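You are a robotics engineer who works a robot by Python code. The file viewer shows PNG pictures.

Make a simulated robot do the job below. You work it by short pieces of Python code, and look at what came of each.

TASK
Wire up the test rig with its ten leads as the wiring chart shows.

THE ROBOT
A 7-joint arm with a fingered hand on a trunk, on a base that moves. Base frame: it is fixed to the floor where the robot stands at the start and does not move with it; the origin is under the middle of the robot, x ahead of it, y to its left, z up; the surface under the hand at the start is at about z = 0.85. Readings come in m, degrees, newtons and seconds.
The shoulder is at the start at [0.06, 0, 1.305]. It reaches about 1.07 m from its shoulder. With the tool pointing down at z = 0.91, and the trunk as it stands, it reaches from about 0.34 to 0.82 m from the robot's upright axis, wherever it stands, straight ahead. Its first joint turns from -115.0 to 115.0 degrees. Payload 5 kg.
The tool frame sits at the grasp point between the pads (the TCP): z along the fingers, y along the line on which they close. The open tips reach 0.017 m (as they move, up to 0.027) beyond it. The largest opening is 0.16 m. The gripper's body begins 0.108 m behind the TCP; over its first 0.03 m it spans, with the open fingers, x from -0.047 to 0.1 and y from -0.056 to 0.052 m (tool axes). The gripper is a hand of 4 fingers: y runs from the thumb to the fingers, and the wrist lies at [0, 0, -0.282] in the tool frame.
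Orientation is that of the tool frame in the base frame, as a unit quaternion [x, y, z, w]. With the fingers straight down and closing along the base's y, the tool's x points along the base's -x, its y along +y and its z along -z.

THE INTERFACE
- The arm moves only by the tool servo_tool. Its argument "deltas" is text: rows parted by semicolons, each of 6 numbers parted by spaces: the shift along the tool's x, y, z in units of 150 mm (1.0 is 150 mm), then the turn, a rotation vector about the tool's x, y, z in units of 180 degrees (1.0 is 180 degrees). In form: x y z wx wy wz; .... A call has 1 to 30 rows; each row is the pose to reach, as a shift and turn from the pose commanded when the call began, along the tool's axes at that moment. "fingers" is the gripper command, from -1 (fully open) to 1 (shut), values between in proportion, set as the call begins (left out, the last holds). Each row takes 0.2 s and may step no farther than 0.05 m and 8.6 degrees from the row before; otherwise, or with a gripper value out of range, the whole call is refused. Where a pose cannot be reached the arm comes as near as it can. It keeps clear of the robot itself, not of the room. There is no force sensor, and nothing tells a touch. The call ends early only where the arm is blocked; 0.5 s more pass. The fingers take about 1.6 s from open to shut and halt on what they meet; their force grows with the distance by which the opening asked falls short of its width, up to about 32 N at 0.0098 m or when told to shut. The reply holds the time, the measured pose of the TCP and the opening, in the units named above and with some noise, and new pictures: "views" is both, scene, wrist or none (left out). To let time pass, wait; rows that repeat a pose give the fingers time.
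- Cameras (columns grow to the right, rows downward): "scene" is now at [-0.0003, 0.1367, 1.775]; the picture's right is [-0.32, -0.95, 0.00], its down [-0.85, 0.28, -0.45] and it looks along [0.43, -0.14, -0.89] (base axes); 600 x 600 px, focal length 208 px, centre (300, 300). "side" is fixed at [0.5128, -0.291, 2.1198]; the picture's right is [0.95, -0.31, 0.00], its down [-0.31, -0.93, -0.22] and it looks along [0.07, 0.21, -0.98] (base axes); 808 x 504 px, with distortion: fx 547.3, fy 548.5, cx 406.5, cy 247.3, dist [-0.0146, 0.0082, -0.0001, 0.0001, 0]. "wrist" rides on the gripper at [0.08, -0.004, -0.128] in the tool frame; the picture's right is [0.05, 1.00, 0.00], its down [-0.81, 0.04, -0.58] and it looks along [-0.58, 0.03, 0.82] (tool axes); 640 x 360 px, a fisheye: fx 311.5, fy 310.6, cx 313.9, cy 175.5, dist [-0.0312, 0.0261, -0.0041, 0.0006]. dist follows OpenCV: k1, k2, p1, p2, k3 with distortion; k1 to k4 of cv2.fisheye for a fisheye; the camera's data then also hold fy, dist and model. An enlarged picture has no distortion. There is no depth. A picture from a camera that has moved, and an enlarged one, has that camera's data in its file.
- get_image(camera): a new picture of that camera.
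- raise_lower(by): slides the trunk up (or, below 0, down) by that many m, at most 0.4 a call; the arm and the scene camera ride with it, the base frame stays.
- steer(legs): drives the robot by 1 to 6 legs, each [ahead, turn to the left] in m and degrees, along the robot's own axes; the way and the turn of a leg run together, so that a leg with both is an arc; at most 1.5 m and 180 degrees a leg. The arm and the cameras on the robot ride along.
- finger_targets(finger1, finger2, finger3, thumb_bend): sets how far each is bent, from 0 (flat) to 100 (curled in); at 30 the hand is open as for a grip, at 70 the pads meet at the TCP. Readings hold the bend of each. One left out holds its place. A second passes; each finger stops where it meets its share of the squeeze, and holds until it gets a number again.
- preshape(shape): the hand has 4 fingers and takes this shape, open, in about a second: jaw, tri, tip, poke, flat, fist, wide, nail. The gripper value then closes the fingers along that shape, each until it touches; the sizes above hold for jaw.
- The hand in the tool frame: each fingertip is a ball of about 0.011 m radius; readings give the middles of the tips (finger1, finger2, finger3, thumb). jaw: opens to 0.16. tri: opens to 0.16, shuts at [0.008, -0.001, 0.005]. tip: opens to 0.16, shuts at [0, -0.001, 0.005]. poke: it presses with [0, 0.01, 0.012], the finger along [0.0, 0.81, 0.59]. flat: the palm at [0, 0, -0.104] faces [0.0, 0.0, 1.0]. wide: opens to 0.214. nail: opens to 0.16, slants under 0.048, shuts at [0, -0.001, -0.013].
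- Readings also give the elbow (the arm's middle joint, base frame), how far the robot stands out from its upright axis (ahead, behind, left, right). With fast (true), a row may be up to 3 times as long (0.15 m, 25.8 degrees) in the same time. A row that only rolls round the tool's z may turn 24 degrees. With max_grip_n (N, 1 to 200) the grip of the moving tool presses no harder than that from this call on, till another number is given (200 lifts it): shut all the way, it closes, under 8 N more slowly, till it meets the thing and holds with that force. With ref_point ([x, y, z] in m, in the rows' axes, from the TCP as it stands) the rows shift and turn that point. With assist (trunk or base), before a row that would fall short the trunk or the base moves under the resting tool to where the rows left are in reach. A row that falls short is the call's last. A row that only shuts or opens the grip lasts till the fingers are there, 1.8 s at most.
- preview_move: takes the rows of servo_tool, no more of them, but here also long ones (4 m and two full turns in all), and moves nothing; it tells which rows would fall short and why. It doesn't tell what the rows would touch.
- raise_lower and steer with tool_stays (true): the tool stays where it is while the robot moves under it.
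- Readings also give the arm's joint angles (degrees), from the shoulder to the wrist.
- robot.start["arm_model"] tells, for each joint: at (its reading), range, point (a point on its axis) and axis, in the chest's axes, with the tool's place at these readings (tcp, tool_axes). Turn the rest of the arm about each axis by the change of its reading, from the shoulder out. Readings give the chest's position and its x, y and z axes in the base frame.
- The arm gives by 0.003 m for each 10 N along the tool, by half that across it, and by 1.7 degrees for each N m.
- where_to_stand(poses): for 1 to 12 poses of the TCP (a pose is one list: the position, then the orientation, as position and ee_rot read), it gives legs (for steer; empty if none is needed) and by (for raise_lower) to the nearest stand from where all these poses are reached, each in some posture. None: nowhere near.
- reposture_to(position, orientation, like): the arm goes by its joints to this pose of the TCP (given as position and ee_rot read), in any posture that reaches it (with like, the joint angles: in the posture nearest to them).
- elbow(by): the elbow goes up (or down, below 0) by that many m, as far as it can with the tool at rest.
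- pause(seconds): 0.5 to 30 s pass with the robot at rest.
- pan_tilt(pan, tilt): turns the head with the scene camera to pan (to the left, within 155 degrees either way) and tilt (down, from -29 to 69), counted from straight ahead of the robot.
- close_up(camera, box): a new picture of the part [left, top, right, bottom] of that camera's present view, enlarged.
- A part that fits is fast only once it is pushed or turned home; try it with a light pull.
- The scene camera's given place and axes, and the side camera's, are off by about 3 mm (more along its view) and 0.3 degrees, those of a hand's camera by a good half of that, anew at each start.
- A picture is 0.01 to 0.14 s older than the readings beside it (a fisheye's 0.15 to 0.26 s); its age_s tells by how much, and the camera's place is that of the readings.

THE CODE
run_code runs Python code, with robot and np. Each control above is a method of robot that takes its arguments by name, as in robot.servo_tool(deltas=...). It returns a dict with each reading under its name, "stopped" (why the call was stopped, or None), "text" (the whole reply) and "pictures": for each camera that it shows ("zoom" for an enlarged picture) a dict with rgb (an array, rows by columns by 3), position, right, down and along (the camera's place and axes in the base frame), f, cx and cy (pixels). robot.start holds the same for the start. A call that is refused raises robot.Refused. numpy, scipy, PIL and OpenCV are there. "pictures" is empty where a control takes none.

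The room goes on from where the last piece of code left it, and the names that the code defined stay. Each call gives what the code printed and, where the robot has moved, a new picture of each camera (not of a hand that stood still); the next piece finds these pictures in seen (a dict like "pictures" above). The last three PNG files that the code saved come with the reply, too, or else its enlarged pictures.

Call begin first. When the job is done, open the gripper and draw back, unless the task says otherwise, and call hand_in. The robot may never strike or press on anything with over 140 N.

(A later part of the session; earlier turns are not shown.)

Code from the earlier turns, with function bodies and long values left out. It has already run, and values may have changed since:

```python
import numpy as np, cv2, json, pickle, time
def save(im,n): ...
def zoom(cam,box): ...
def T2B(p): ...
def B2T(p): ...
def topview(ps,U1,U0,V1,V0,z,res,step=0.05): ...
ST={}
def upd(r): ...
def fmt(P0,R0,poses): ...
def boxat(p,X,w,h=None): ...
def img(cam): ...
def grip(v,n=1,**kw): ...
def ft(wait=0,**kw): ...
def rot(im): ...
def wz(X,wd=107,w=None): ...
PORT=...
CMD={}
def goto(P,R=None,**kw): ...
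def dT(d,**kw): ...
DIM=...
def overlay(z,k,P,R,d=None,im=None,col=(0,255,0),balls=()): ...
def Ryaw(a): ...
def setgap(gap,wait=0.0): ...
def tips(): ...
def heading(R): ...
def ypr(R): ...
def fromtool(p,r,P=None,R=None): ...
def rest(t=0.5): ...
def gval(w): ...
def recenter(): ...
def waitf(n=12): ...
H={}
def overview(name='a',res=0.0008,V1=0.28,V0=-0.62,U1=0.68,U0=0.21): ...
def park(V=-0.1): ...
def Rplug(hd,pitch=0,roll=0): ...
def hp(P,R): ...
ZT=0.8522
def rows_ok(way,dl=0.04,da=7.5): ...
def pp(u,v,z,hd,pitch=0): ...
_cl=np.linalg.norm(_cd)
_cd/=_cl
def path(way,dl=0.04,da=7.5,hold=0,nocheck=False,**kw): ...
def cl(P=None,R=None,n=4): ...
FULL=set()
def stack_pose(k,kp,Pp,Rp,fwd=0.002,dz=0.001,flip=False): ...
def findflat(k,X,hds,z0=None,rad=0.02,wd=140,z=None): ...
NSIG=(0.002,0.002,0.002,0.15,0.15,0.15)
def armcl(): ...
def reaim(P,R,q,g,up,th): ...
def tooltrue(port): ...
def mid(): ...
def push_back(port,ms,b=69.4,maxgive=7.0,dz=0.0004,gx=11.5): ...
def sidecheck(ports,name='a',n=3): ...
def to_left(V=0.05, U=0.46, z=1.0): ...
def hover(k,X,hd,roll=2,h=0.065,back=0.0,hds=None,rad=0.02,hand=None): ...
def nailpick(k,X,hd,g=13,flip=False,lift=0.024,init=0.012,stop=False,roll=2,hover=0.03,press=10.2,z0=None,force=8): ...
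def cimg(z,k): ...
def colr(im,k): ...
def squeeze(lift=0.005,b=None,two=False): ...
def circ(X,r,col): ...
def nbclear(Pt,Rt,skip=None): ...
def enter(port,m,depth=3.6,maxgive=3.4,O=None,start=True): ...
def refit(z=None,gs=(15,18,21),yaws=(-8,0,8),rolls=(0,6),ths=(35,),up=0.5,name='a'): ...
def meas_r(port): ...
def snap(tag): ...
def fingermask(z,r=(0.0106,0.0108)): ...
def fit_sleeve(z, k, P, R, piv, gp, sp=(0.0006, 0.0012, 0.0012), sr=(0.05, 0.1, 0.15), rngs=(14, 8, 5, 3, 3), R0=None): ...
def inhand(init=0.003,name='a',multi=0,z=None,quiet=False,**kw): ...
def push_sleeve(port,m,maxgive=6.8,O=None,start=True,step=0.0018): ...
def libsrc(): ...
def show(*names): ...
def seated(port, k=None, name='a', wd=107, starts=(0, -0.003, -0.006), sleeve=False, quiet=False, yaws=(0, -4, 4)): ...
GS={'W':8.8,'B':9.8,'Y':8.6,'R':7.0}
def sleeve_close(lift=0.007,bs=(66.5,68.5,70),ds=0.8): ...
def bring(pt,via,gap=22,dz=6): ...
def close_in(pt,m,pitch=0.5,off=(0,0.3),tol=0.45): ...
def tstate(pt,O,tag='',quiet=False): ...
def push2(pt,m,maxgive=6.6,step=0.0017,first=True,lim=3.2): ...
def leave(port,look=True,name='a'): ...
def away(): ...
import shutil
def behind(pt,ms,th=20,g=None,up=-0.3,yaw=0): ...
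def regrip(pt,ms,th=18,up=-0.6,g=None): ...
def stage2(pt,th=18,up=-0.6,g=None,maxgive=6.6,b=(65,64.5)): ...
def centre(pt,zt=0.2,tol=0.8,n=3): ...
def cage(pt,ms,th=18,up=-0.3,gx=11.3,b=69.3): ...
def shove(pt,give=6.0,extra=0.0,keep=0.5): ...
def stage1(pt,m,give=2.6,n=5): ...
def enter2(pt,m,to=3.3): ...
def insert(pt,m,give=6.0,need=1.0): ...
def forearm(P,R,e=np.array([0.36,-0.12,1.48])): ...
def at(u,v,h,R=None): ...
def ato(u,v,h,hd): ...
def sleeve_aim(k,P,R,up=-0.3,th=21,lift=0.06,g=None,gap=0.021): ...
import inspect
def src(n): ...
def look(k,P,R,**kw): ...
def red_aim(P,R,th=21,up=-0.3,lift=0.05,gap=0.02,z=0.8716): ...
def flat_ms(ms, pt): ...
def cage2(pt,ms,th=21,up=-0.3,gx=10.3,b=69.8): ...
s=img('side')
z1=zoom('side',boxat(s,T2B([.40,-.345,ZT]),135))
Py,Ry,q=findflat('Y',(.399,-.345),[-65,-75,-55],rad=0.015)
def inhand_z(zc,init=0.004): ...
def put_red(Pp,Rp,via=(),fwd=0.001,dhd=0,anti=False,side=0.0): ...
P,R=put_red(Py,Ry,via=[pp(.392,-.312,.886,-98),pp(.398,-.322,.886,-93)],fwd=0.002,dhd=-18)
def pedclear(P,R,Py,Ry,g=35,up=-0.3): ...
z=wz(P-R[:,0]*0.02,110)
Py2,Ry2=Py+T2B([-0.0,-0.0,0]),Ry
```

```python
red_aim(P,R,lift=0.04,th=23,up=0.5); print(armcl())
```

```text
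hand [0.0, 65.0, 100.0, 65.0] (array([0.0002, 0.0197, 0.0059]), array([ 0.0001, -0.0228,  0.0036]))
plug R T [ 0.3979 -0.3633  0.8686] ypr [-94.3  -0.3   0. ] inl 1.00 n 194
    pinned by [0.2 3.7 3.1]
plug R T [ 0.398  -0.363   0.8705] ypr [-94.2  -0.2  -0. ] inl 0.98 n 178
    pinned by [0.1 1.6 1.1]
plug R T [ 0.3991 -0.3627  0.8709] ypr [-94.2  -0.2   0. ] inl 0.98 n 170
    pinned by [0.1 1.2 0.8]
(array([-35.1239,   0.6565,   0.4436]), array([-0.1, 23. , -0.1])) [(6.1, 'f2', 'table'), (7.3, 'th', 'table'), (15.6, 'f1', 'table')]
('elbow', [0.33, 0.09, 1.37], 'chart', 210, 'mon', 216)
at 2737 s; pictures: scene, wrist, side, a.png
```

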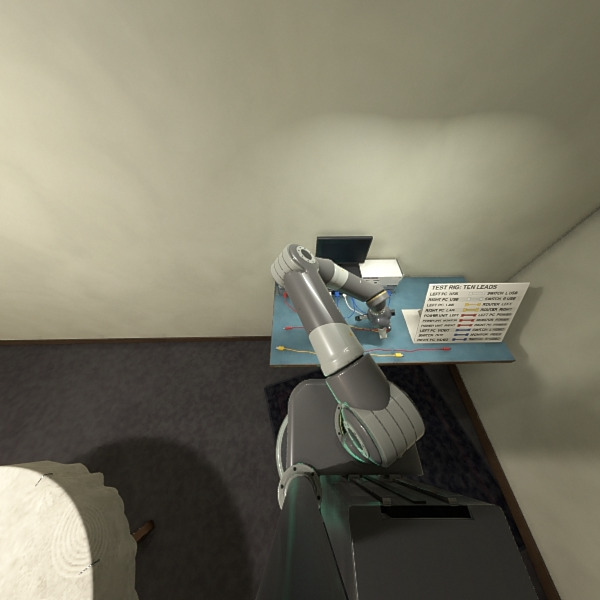

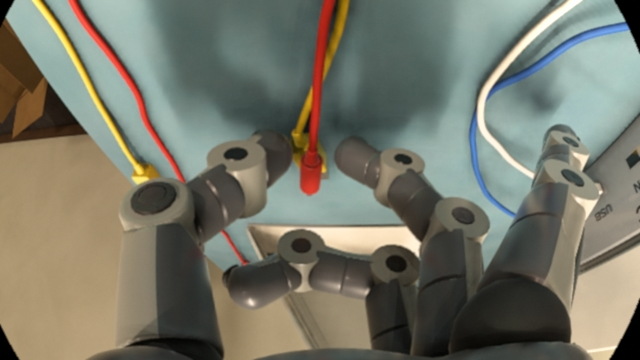

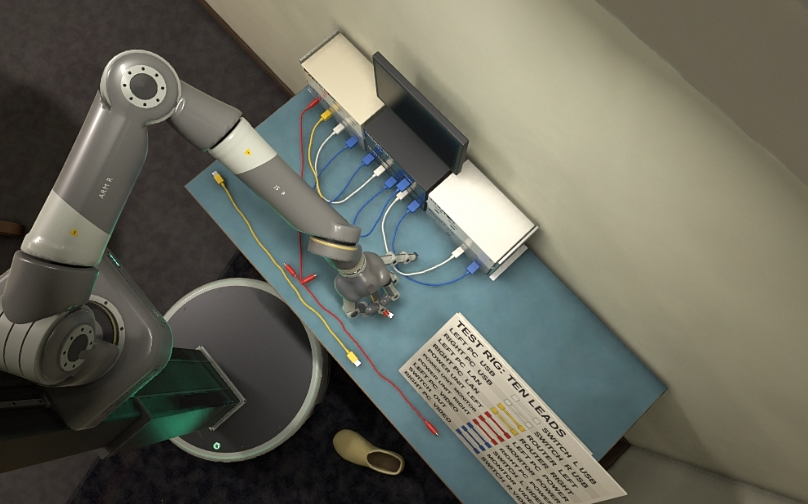

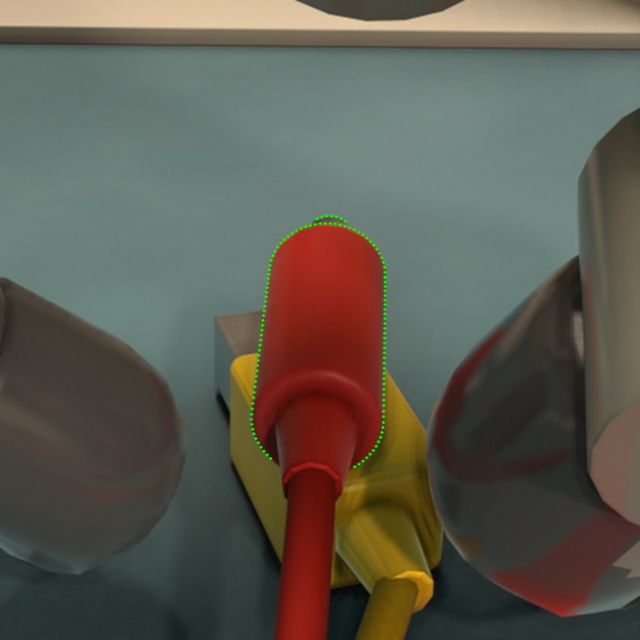

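```python
q=sleeve_close(ds=.7)
```

```text
d 25.1 25.1 [ 0.8 12.1  6.6] [ -0.1 -12.8   3.8]
   in hand [-35.6  -1.    0.6] [ 1.2 22.5 -0.1] inl 0.95 sc 180 n 152 T [ 0.3979 -0.3609  0.8775] [-95.4  -0.7   0. ]
at 2743 s; pictures: scene, wrist, side, a.png
```

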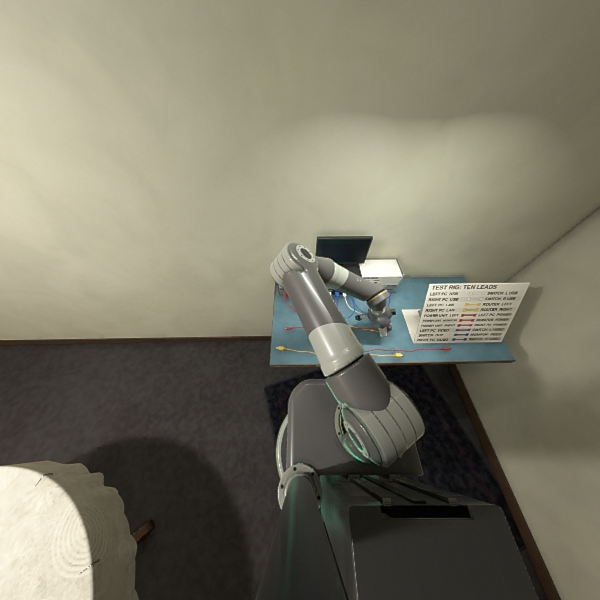

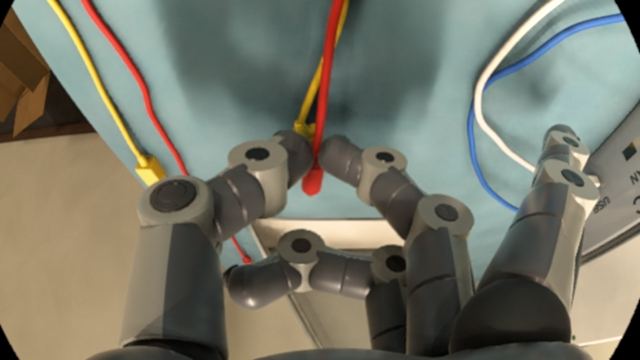

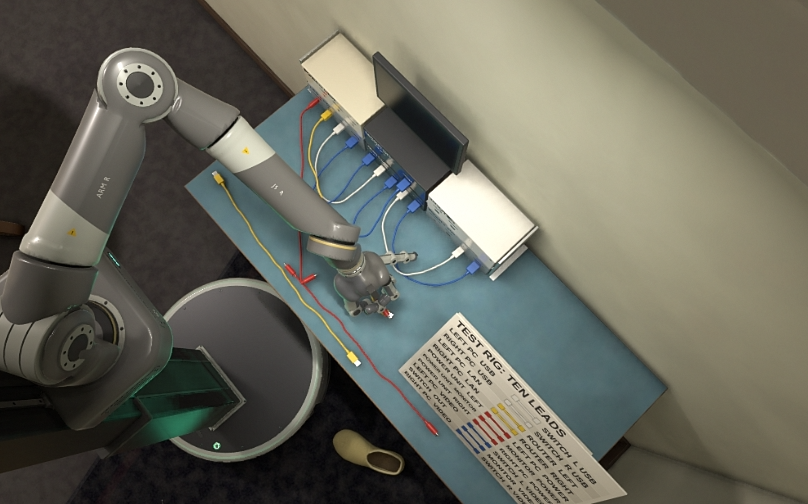

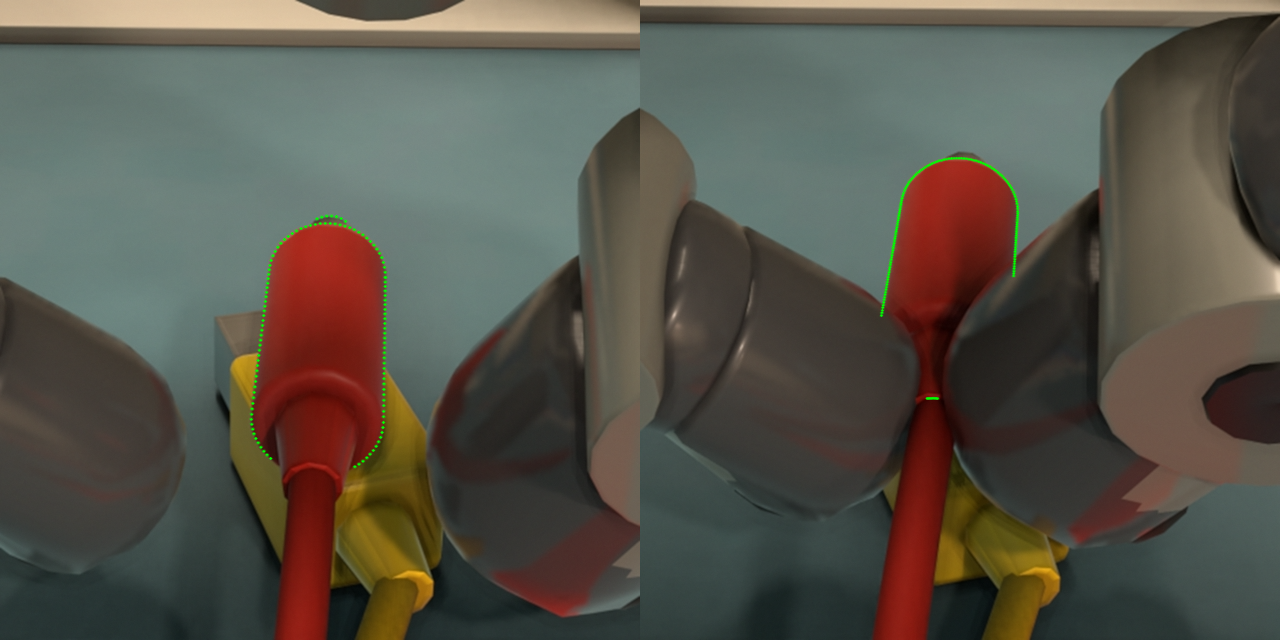

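```python
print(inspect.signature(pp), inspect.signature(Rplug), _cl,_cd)
ft(0.5,finger2=70.5,thumb_bend=70.5)
way=[hp(T2B([.398,-.365,.92]),Rplug(-95,0)),hp(T2B([.40,-.39,1.0]),Rplug(-95,-12)),hp(T2B([.40,-.41,1.09]),Rplug(-95,-25))]
print(ypr(Rplug(-95,-25)),Rplug(-95,-25)[:,0],rows_ok(way,dl=0.02,da=5))
path(way,dl=0.02,da=5); rest(); print(armcl()); overview('b')
```

```text
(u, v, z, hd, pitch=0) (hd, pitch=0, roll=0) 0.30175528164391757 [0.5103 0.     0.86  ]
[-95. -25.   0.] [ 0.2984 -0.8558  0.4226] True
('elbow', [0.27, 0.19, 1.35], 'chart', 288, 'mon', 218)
at 2748 s; pictures: scene, wrist, side, b.png
```

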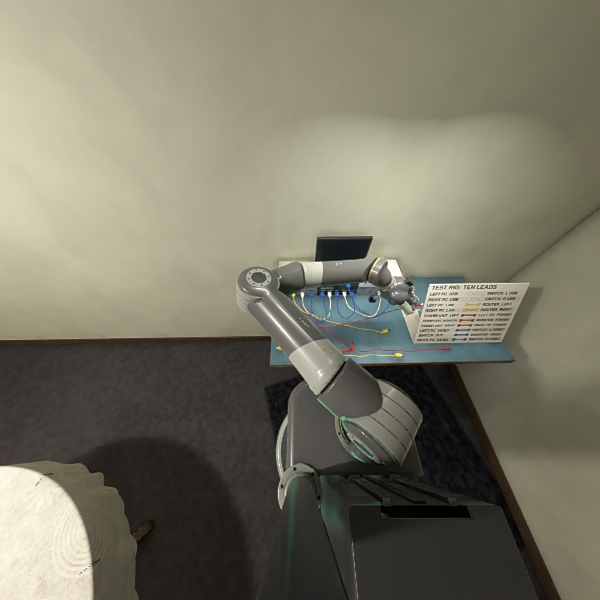

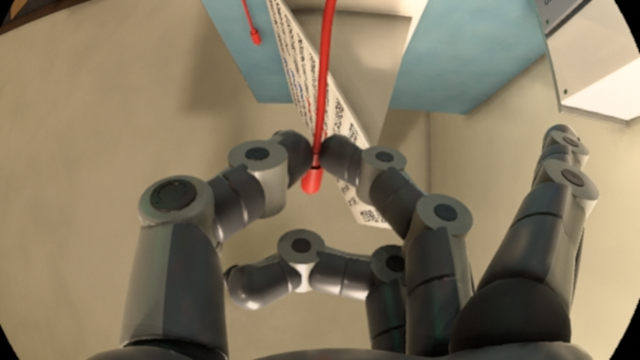

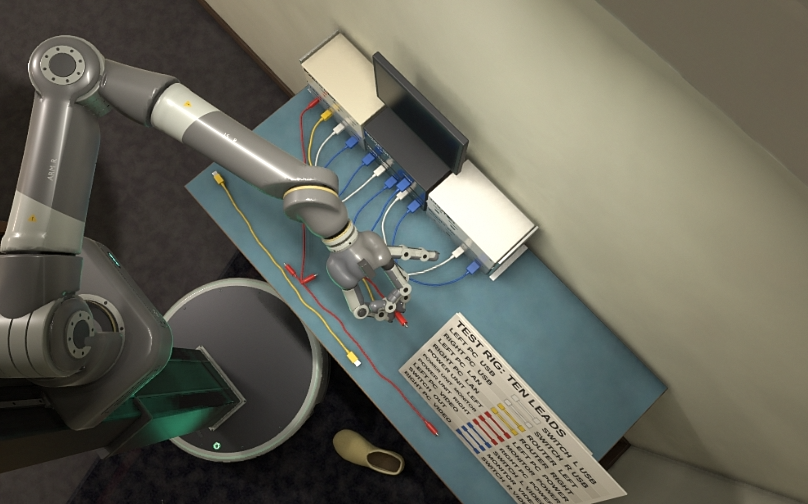

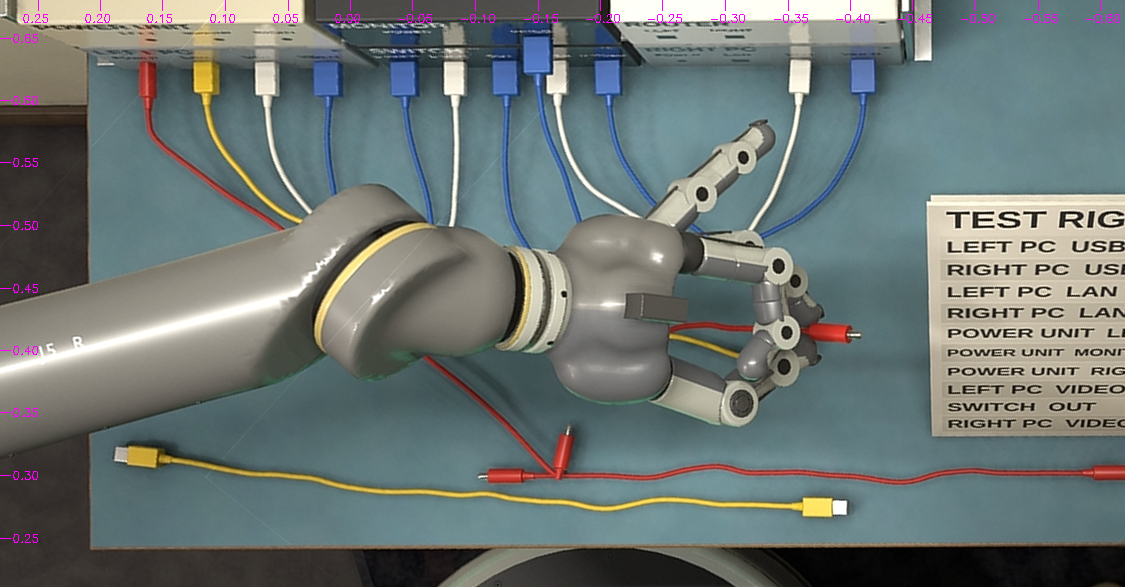

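```python
s2=img('scene'); z2=zoom('scene',boxat(s2,T2B([.42,-.08,ZT]),110)); save(z2['rgb'],'a')
save(topview([z2],.56,.28,.15,-.30,ZT+.004,0.0005),'b')
```

```text
at 2748 s; pictures: a.png, b.png
```

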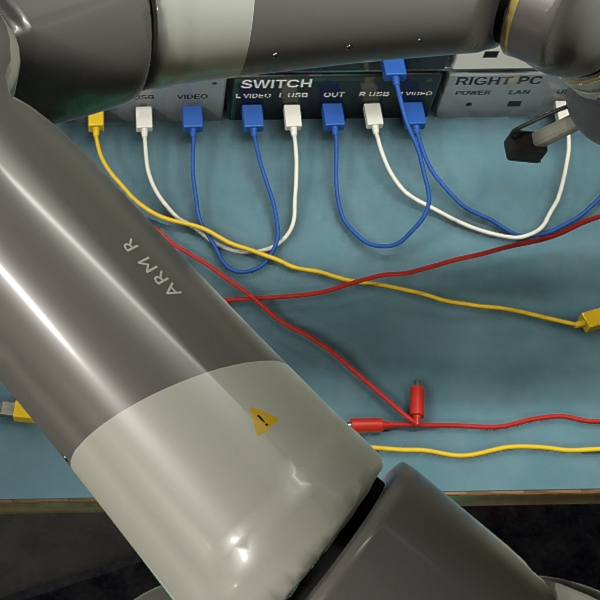

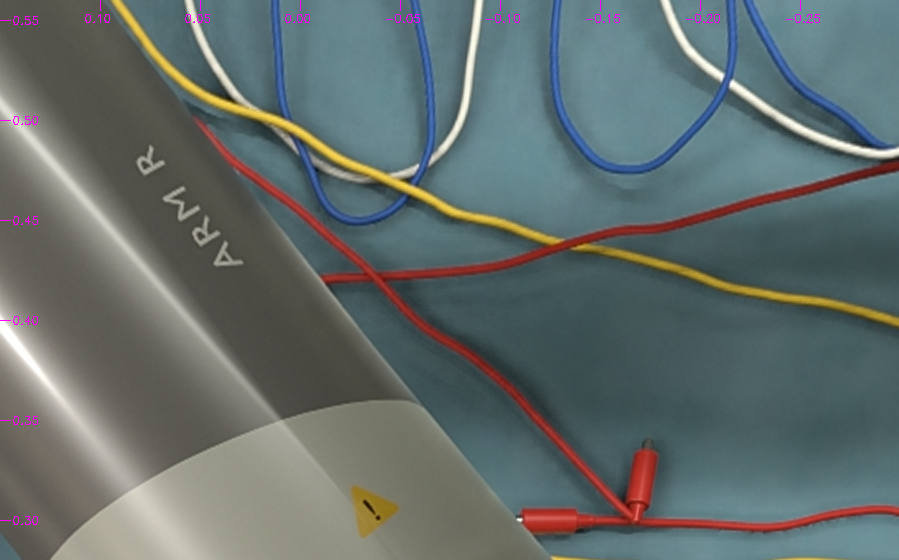

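```python
pt='RPC_POWER'
m=bring(pt,[pp(.42,-.385,1.02,-88,-10),pp(.47,-.35,.96,-60),pp(.52,-.31,.94,-30),pp(.565,-.275,.915,-5)])
```

```text
('elbow', [0.35, 0.03, 1.38], 'chart', 149, 'mon', 176)
RPC_POWER tip [-20.1   1.1   4. ] sh [-29.    1.1   4.4] ypr [0.  2.4 0.1] | hand [-35.7  -0.7   1. ] [ 1.4 25.2 -0.2] inl 0.94 n 9 e 1.1
at 2753 s; pictures: scene, wrist, side, a.png
```

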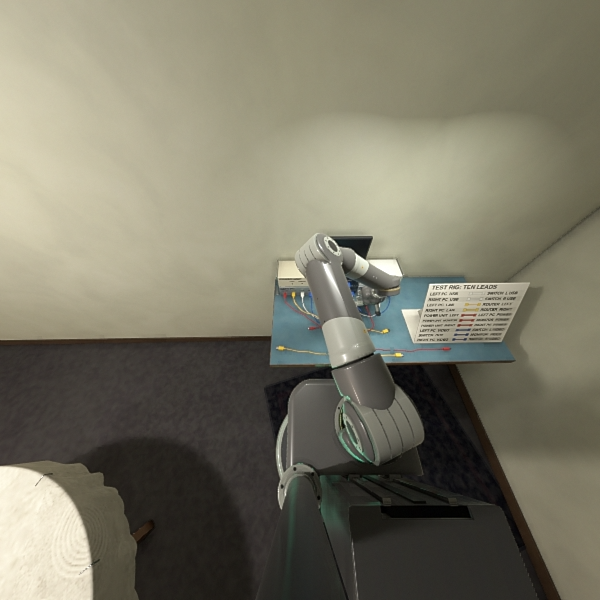

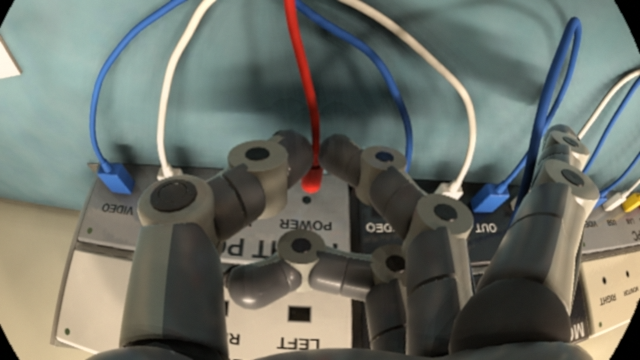

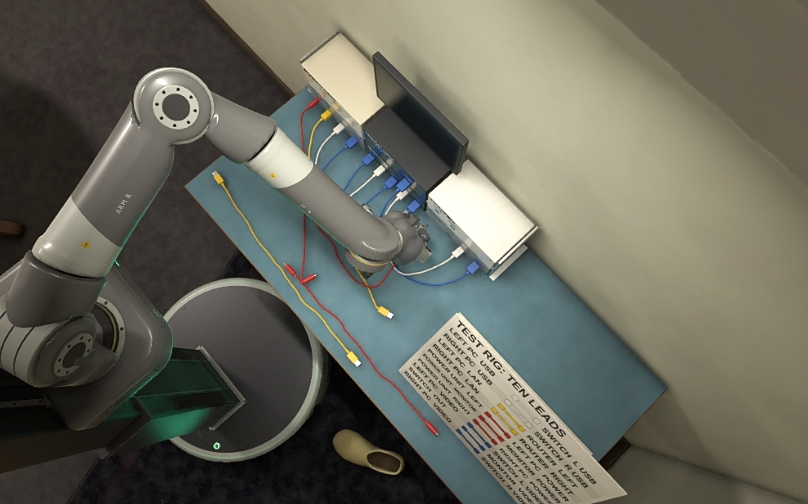

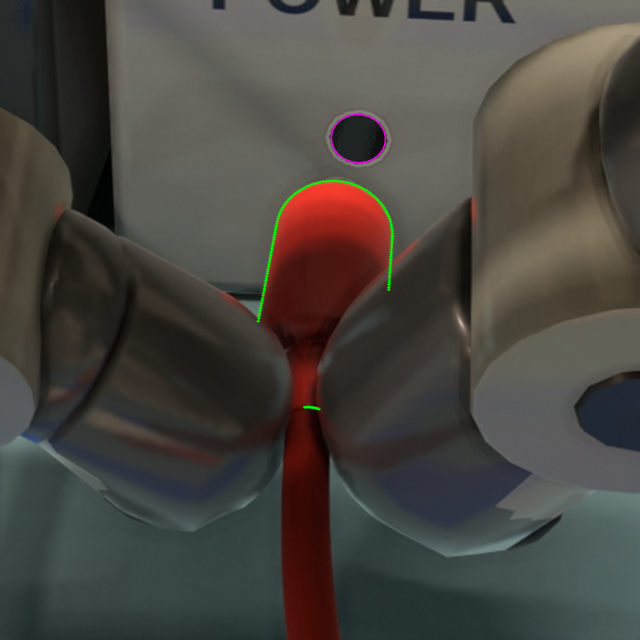

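```python
m=close_in(pt,m,pitch=0,off=(-0.1,0.3)); print(cl(n=3))
```

```text
RPC_POWER tip [-9.  -0.4  0.1] sh [-18.   -0.5   0.1] ypr [0.1 0.1 0.1] | hand [-35.7  -0.7   1. ] [ 1.3 25.2 -0.3] inl 0.91 n 8 e 1.2
lineup 5 [[-2.3, -0.5, -0.3], [-2.2, -0.5, 0.6], [-2.4, 0.2, 0.2]] [-0.   0.2 -0. ]
[(np.float64(26.2), 'f2', 'SW_RVIDEO'), (np.float64(39.4), 'f3', 'MON_VIDEO'), (np.float64(40.9), 'f1', 'SW_OUT')]
[(11.5, 'f2', 'table'), (13.3, 'th', 'table'), (20.5, 'f1', 'table')]
at 2760 s; pictures: scene, wrist, side, a.png
```

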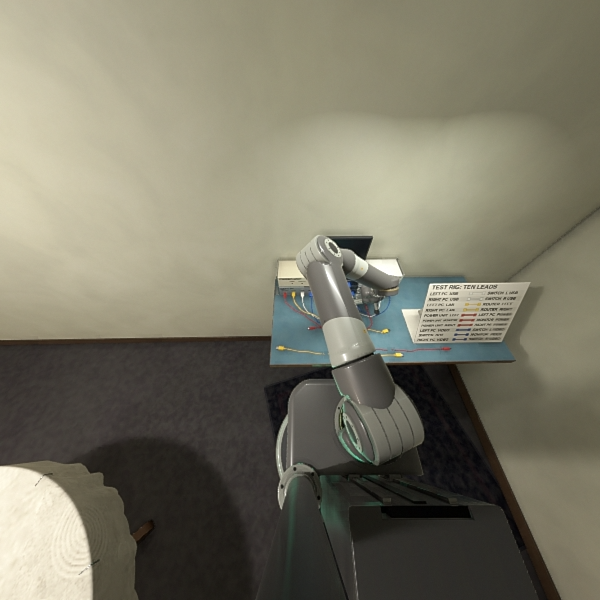

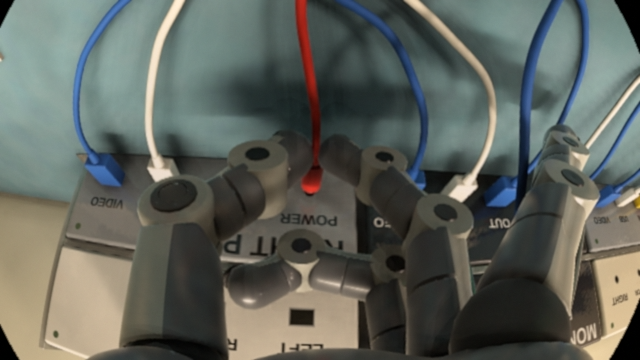

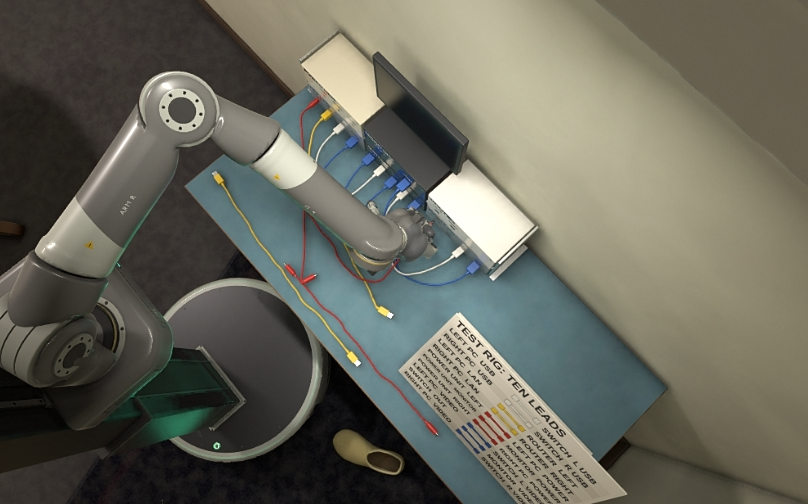

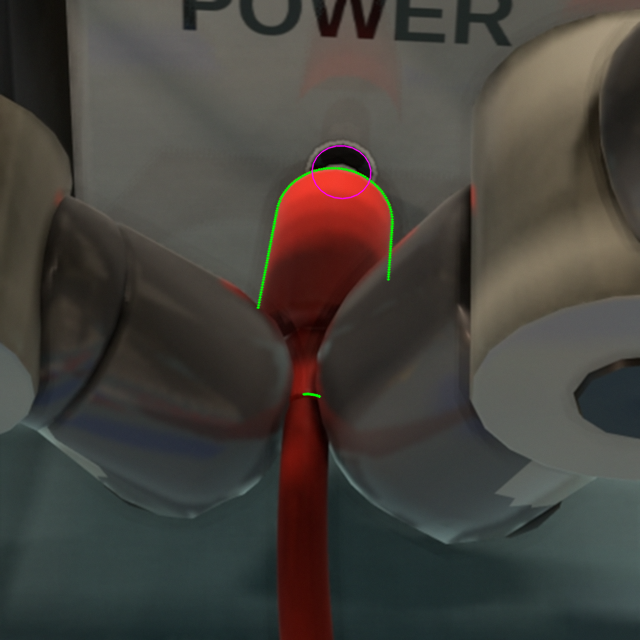

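```python
ok=insert(pt,m); print(ok)
if ok:
    shutil.copy('a.png','b.png'); z=centre(pt,zt=-0.3,tol=0.7); p,md,gv=shove(pt,give=5.0)
```

```text
start pinch [-47.1  -0.6   1.6] mid [-47.5  -0.5   1.3] give [0.2 0.3 0.2] tips [11.8  6.7] [-13.6   3.6]
entered pinch [-42.5  -0.9   1.3] mid [-42.8  -0.9   1. ] give [-1.1 -0.1 -0.1] tips [11.8  6.7] [-13.6   3.6]
depth 2.2
before pinch [-42.5  -1.    1.4] mid [-42.9  -0.9   1. ] give [-1.1 -0.1 -0.1] tips [11.8  6.7] [-13.6   3.6]
after 12.2 pinch [-34.9  -0.5   1.6] mid [-35.1  -2.1   1.6] give [0.8 0.3 0.1] tips [9.7 4.5] [-14.8   5.2]
True
centred pinch [-34.9  -0.   -0.2] mid [-35.1  -1.6  -0.1] give [ 0.8 -0.5 -0.1] tips [9.7 4.5] [-14.8   5.2]
centred pinch [-34.9   1.   -0.2] mid [-35.1   2.8   0.3] give [ 0.8 -0.5  0. ] tips [12.3  8.1] [-10.8   0.9]
centred pinch [-36.5  -2.2   0.7] mid [-37.5   0.7   2.3] give [-0.8 -1.9  1.4] tips [13.4  8.2] [-9.5 -2. ]
before pinch [-36.5  -2.2   0.7] mid [-37.5   0.7   2.3] give [-0.8 -1.9  1.4] tips [13.4  8.2] [-9.5 -2. ]
after 5.5 pinch [-36.6  -0.4  -0.3] mid [-38.9   5.5   3.9] give [-0.9 -0.1  0.4] tips [13.7  6.7] [-4.  -6.3]
at 2769 s; pictures: scene, wrist, side, b.png, a.png
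```

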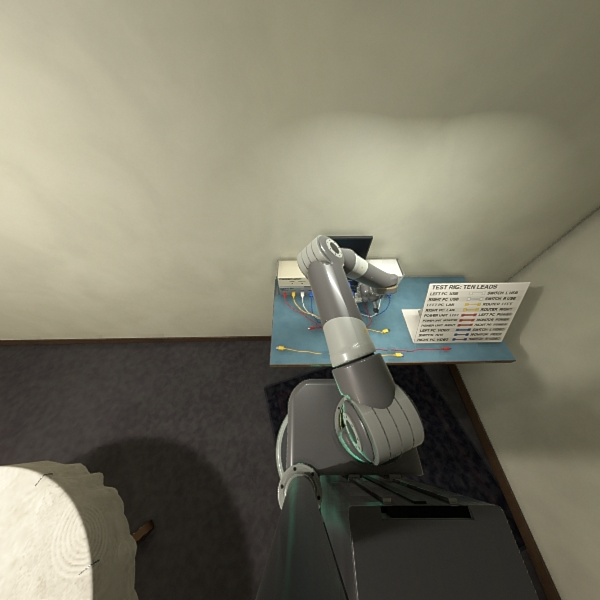

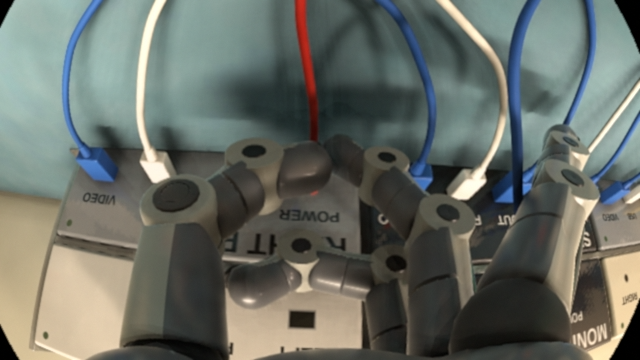

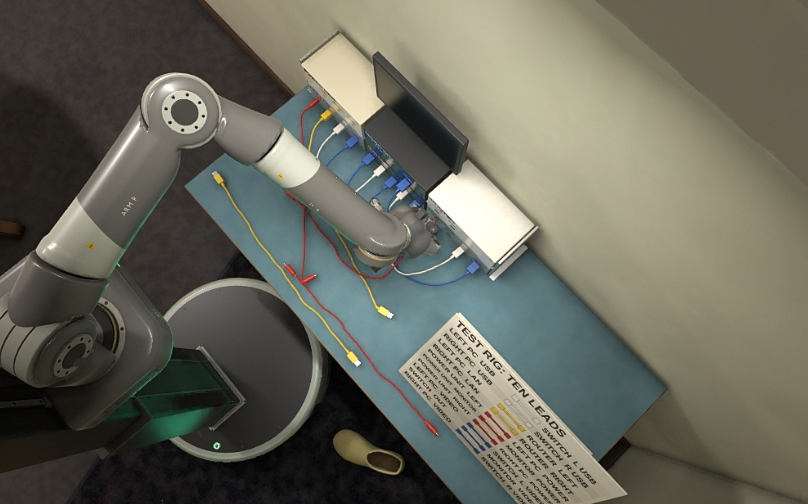

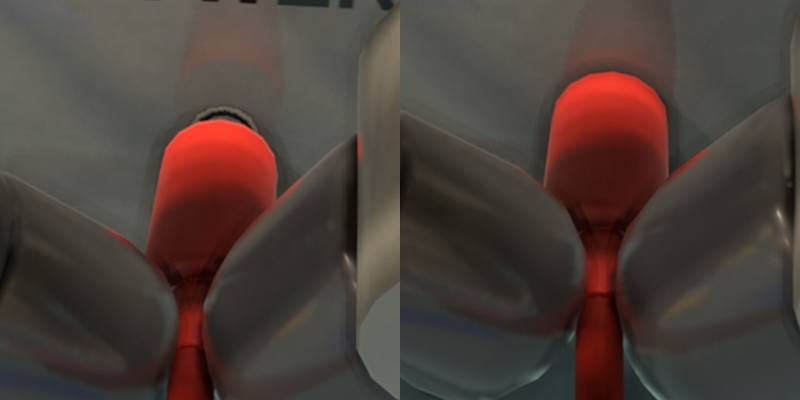

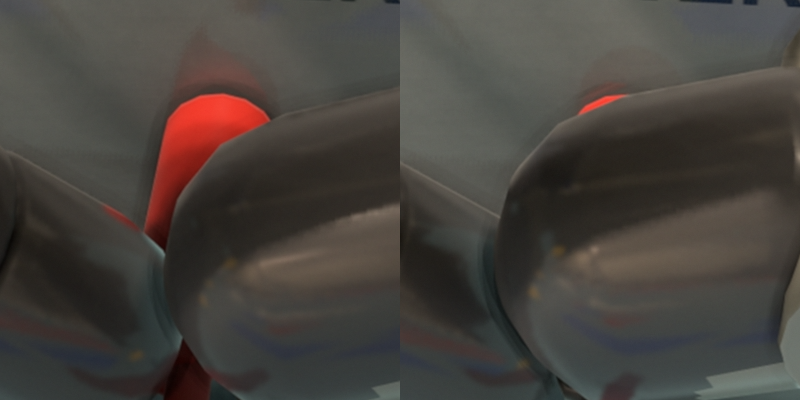

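```python
print(ST['bend'])
ft(0.5,finger2=64); print(ST['bend'],tips()); dT([-0.003,-0.002,0.006],dl=0.003,nocheck=True); ft(0.5,thumb_bend=64); print(ST['bend'],tips())
H['sleeve']=0; FULL.add(pt); dT([0,0.002,0.012],dl=0.006); rest()
ms=seated(pt,starts=(0,-0.002)); sidecheck([pt,'SW_RVIDEO'],'c'); print(ST['bend'],tips())
```

```text
[0.0, 68.0, 100.0, 72.0]
[0.0, 64.0, 100.0, 73.0] (array([-0.0002,  0.0219,  0.0059]), array([ 0.0004, -0.004 , -0.0063]))
[0.0, 64.0, 100.0, 64.0] (array([-0.0002,  0.0219,  0.0059]), array([ 0.0001, -0.0248,  0.0039]))
RPC_POWER shoulder [ 0.  -0.1 -0.5] [ 0.8 -2.8 -0.1] hand [-38.5   0.5  20.1   0.6  22.2  -0.1] inl 0.95
[0.0, 64.0, 100.0, 64.0] (array([-0.0002,  0.0219,  0.0059]), array([ 0.0001, -0.0248,  0.0039]))
at 2774 s; pictures: scene, wrist, side, a.png, c.png
```

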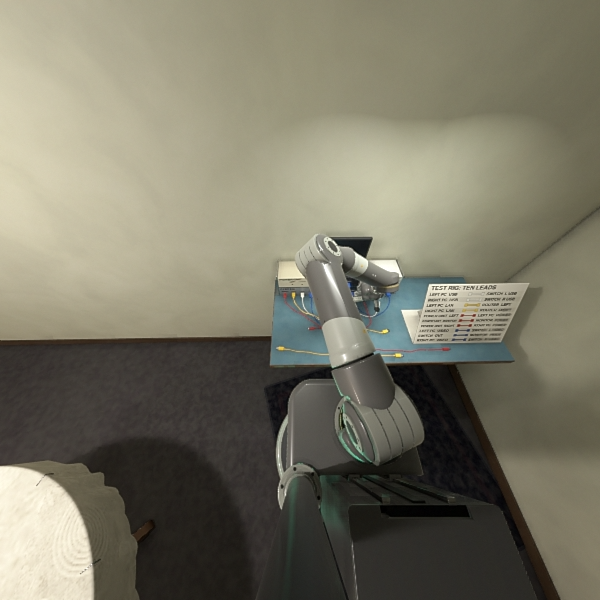

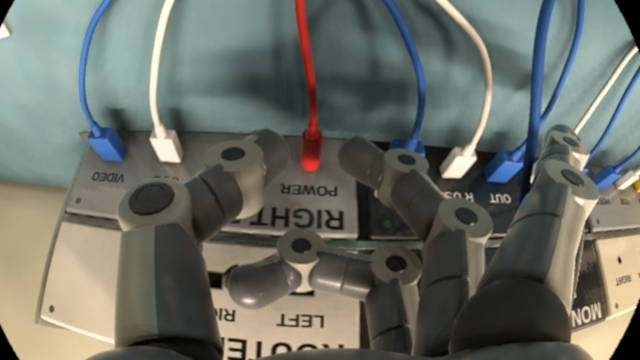

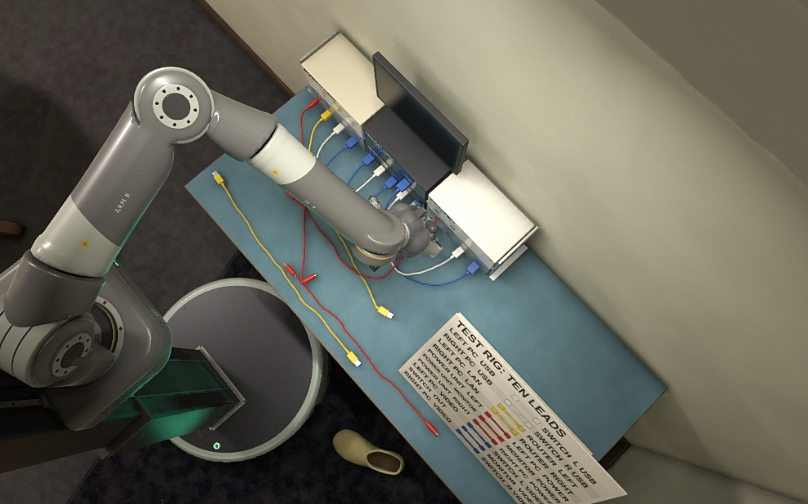

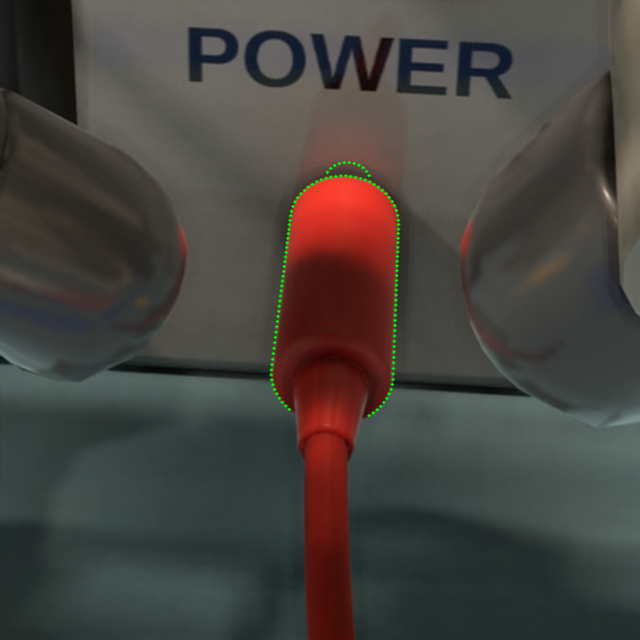

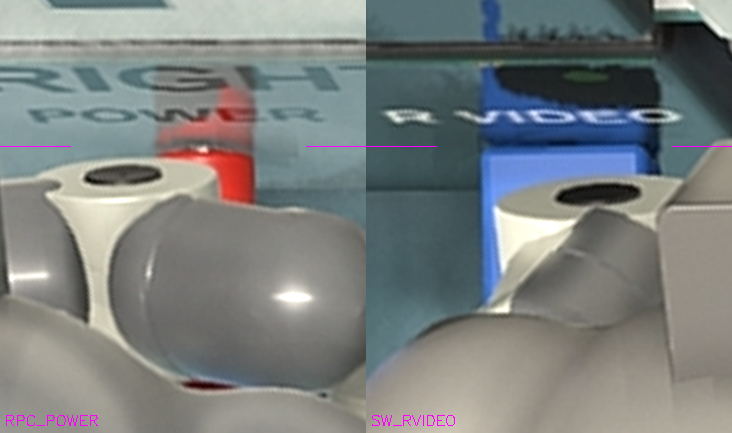

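```python
open('lib67.py','w').write('''
def repress(pt,ms,th=22,gx=None,b=70,give=5.5,zt=0.0,yt=0.0):
    k=PORT[pt][2]; gx=gx or GS[k]+1.4; g=DIM[k]['L']+gx; up=-0.2
    for i in range(5):
        if i and np.abs(ms['rel'][:3]-[-g,0,up]).max()<0.7+0.12*i: break
        goto(*behind(pt,ms,th=th,g=g,up=up),dl=0.005,hold=1); rest(); ms=seated(pt,starts=(min(0,ms['sh'][0]/1000),),yaws=(ms['ypr'][0],),quiet=True)
    print('at',ms['rel'].round(1),ms['sh'].round(1),ms['ypr'].round(1))
    ft(0.5,finger2=67,thumb_bend=67); ft(0.5,finger2=68.6,thumb_bend=68.6); ft(0.5,finger2=b,thumb_bend=b)
    Pt,Rt,z=tooltrue(pt); H['O']=B2T(Pt-CMD['P']); H['k']=k
    p,md,gv,z=tstate(pt,H['O'],'caged'); im0=rot(z['rgb'])
    home=-(DIM[k]['L']+GS[k]+0.5); d=home-p[0]+give; lat=np.clip([yt-md[1],zt-md[2]],-2.5,2.5)
    P0,R0=CMD['P'],CMD['R']; P1=P0+T2B(np.r_[d,lat]/1000); P2=P0+T2B(np.r_[d-give-0.3,lat]/1000)
    r=upd(robot.servo_tool(deltas=fmt(P0,R0,[(P1,R0),(P1,R0),(P2,R0),(P2,R0)]))); CMD['P']=P2
    if r['stopped']: print('STOPPED',r['stopped'])
    rest(); p,md,gv,z=tstate(pt,H['O'],'after %.1f'%d); save(np.hstack([im0[100:500,120:520],rot(z['rgb'])[100:500,120:520]]),'b'); return p,md,gv
''')
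exec(open('lib67.py').read())
setgap(0.021,0.5); ms=seated(pt,starts=(0,-0.002))
p,md,gv=repress(pt,ms,yt=-0.2,zt=-0.3)
```

```text
RPC_POWER shoulder [ 0.1 -0.1 -0.4] [ 0.8 -2.8 -0.1] hand [-38.5   0.6  20.2   0.6  22.2  -0.1] inl 0.94
at [-36.4   0.1  -0.6  -0.9  19.3  -0.1] [-0.4 -0.2 -0.2] [ 0.8 -2.7  0. ]
caged pinch [-36.9  -0.5  -2.4] mid [-36.4   0.6  -3.2] give [ 0.  0. -0.] tips [12.8  7.4] [-12.6   4.5]
after 7.0 pinch [-36.1  -1.3   0.8] mid [-35.5  -0.2   0. ] give [-0.4  0.   0.7] tips [12.8  7.4] [-12.6   4.5]
at 2784 s; pictures: scene, wrist, side, a.png, b.png
```

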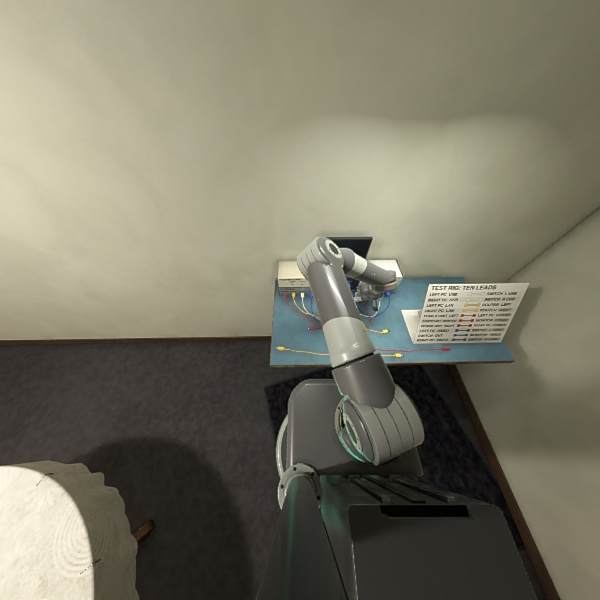

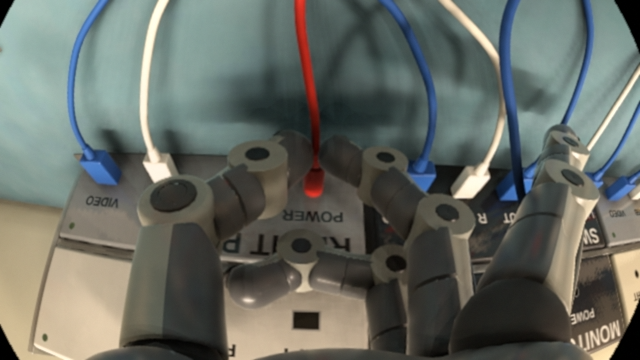

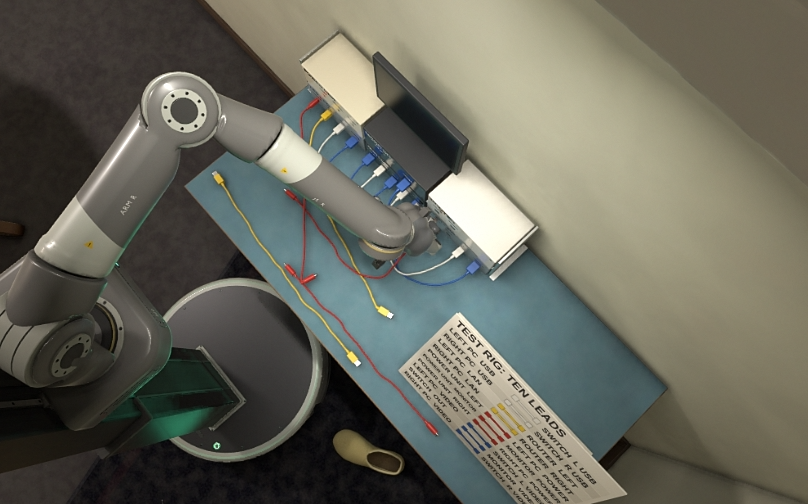

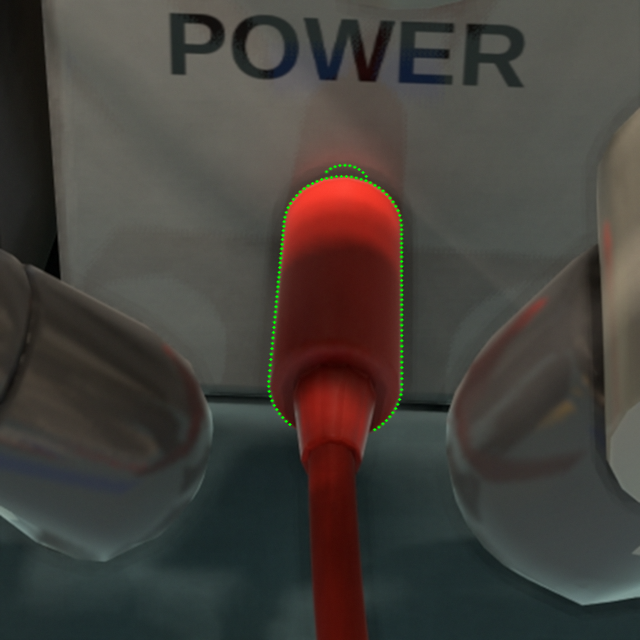

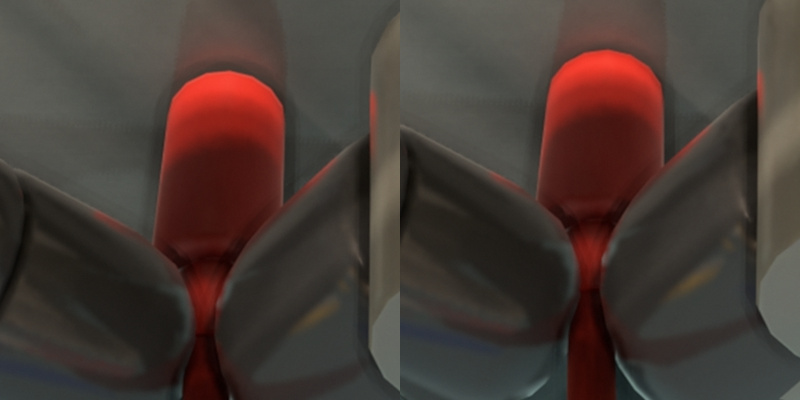

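```python
ms=leave(pt,name='a'); away(); dT([-0.05,0,0.03]); park(); rest(); overview('b'); sidecheck(['SW_RUSB','SW_RVIDEO','RPC_POWER','RPC_USB'],'c')
```

```text
RPC_POWER shoulder [ 0.8 -0.1 -0.2] [0.9 1.8 0. ] hand [-40.5   0.1  16.   -1.   23.8  -0. ] inl 0.94
at 2796 s; pictures: scene, wrist, side, a.png, b.png, c.png
```

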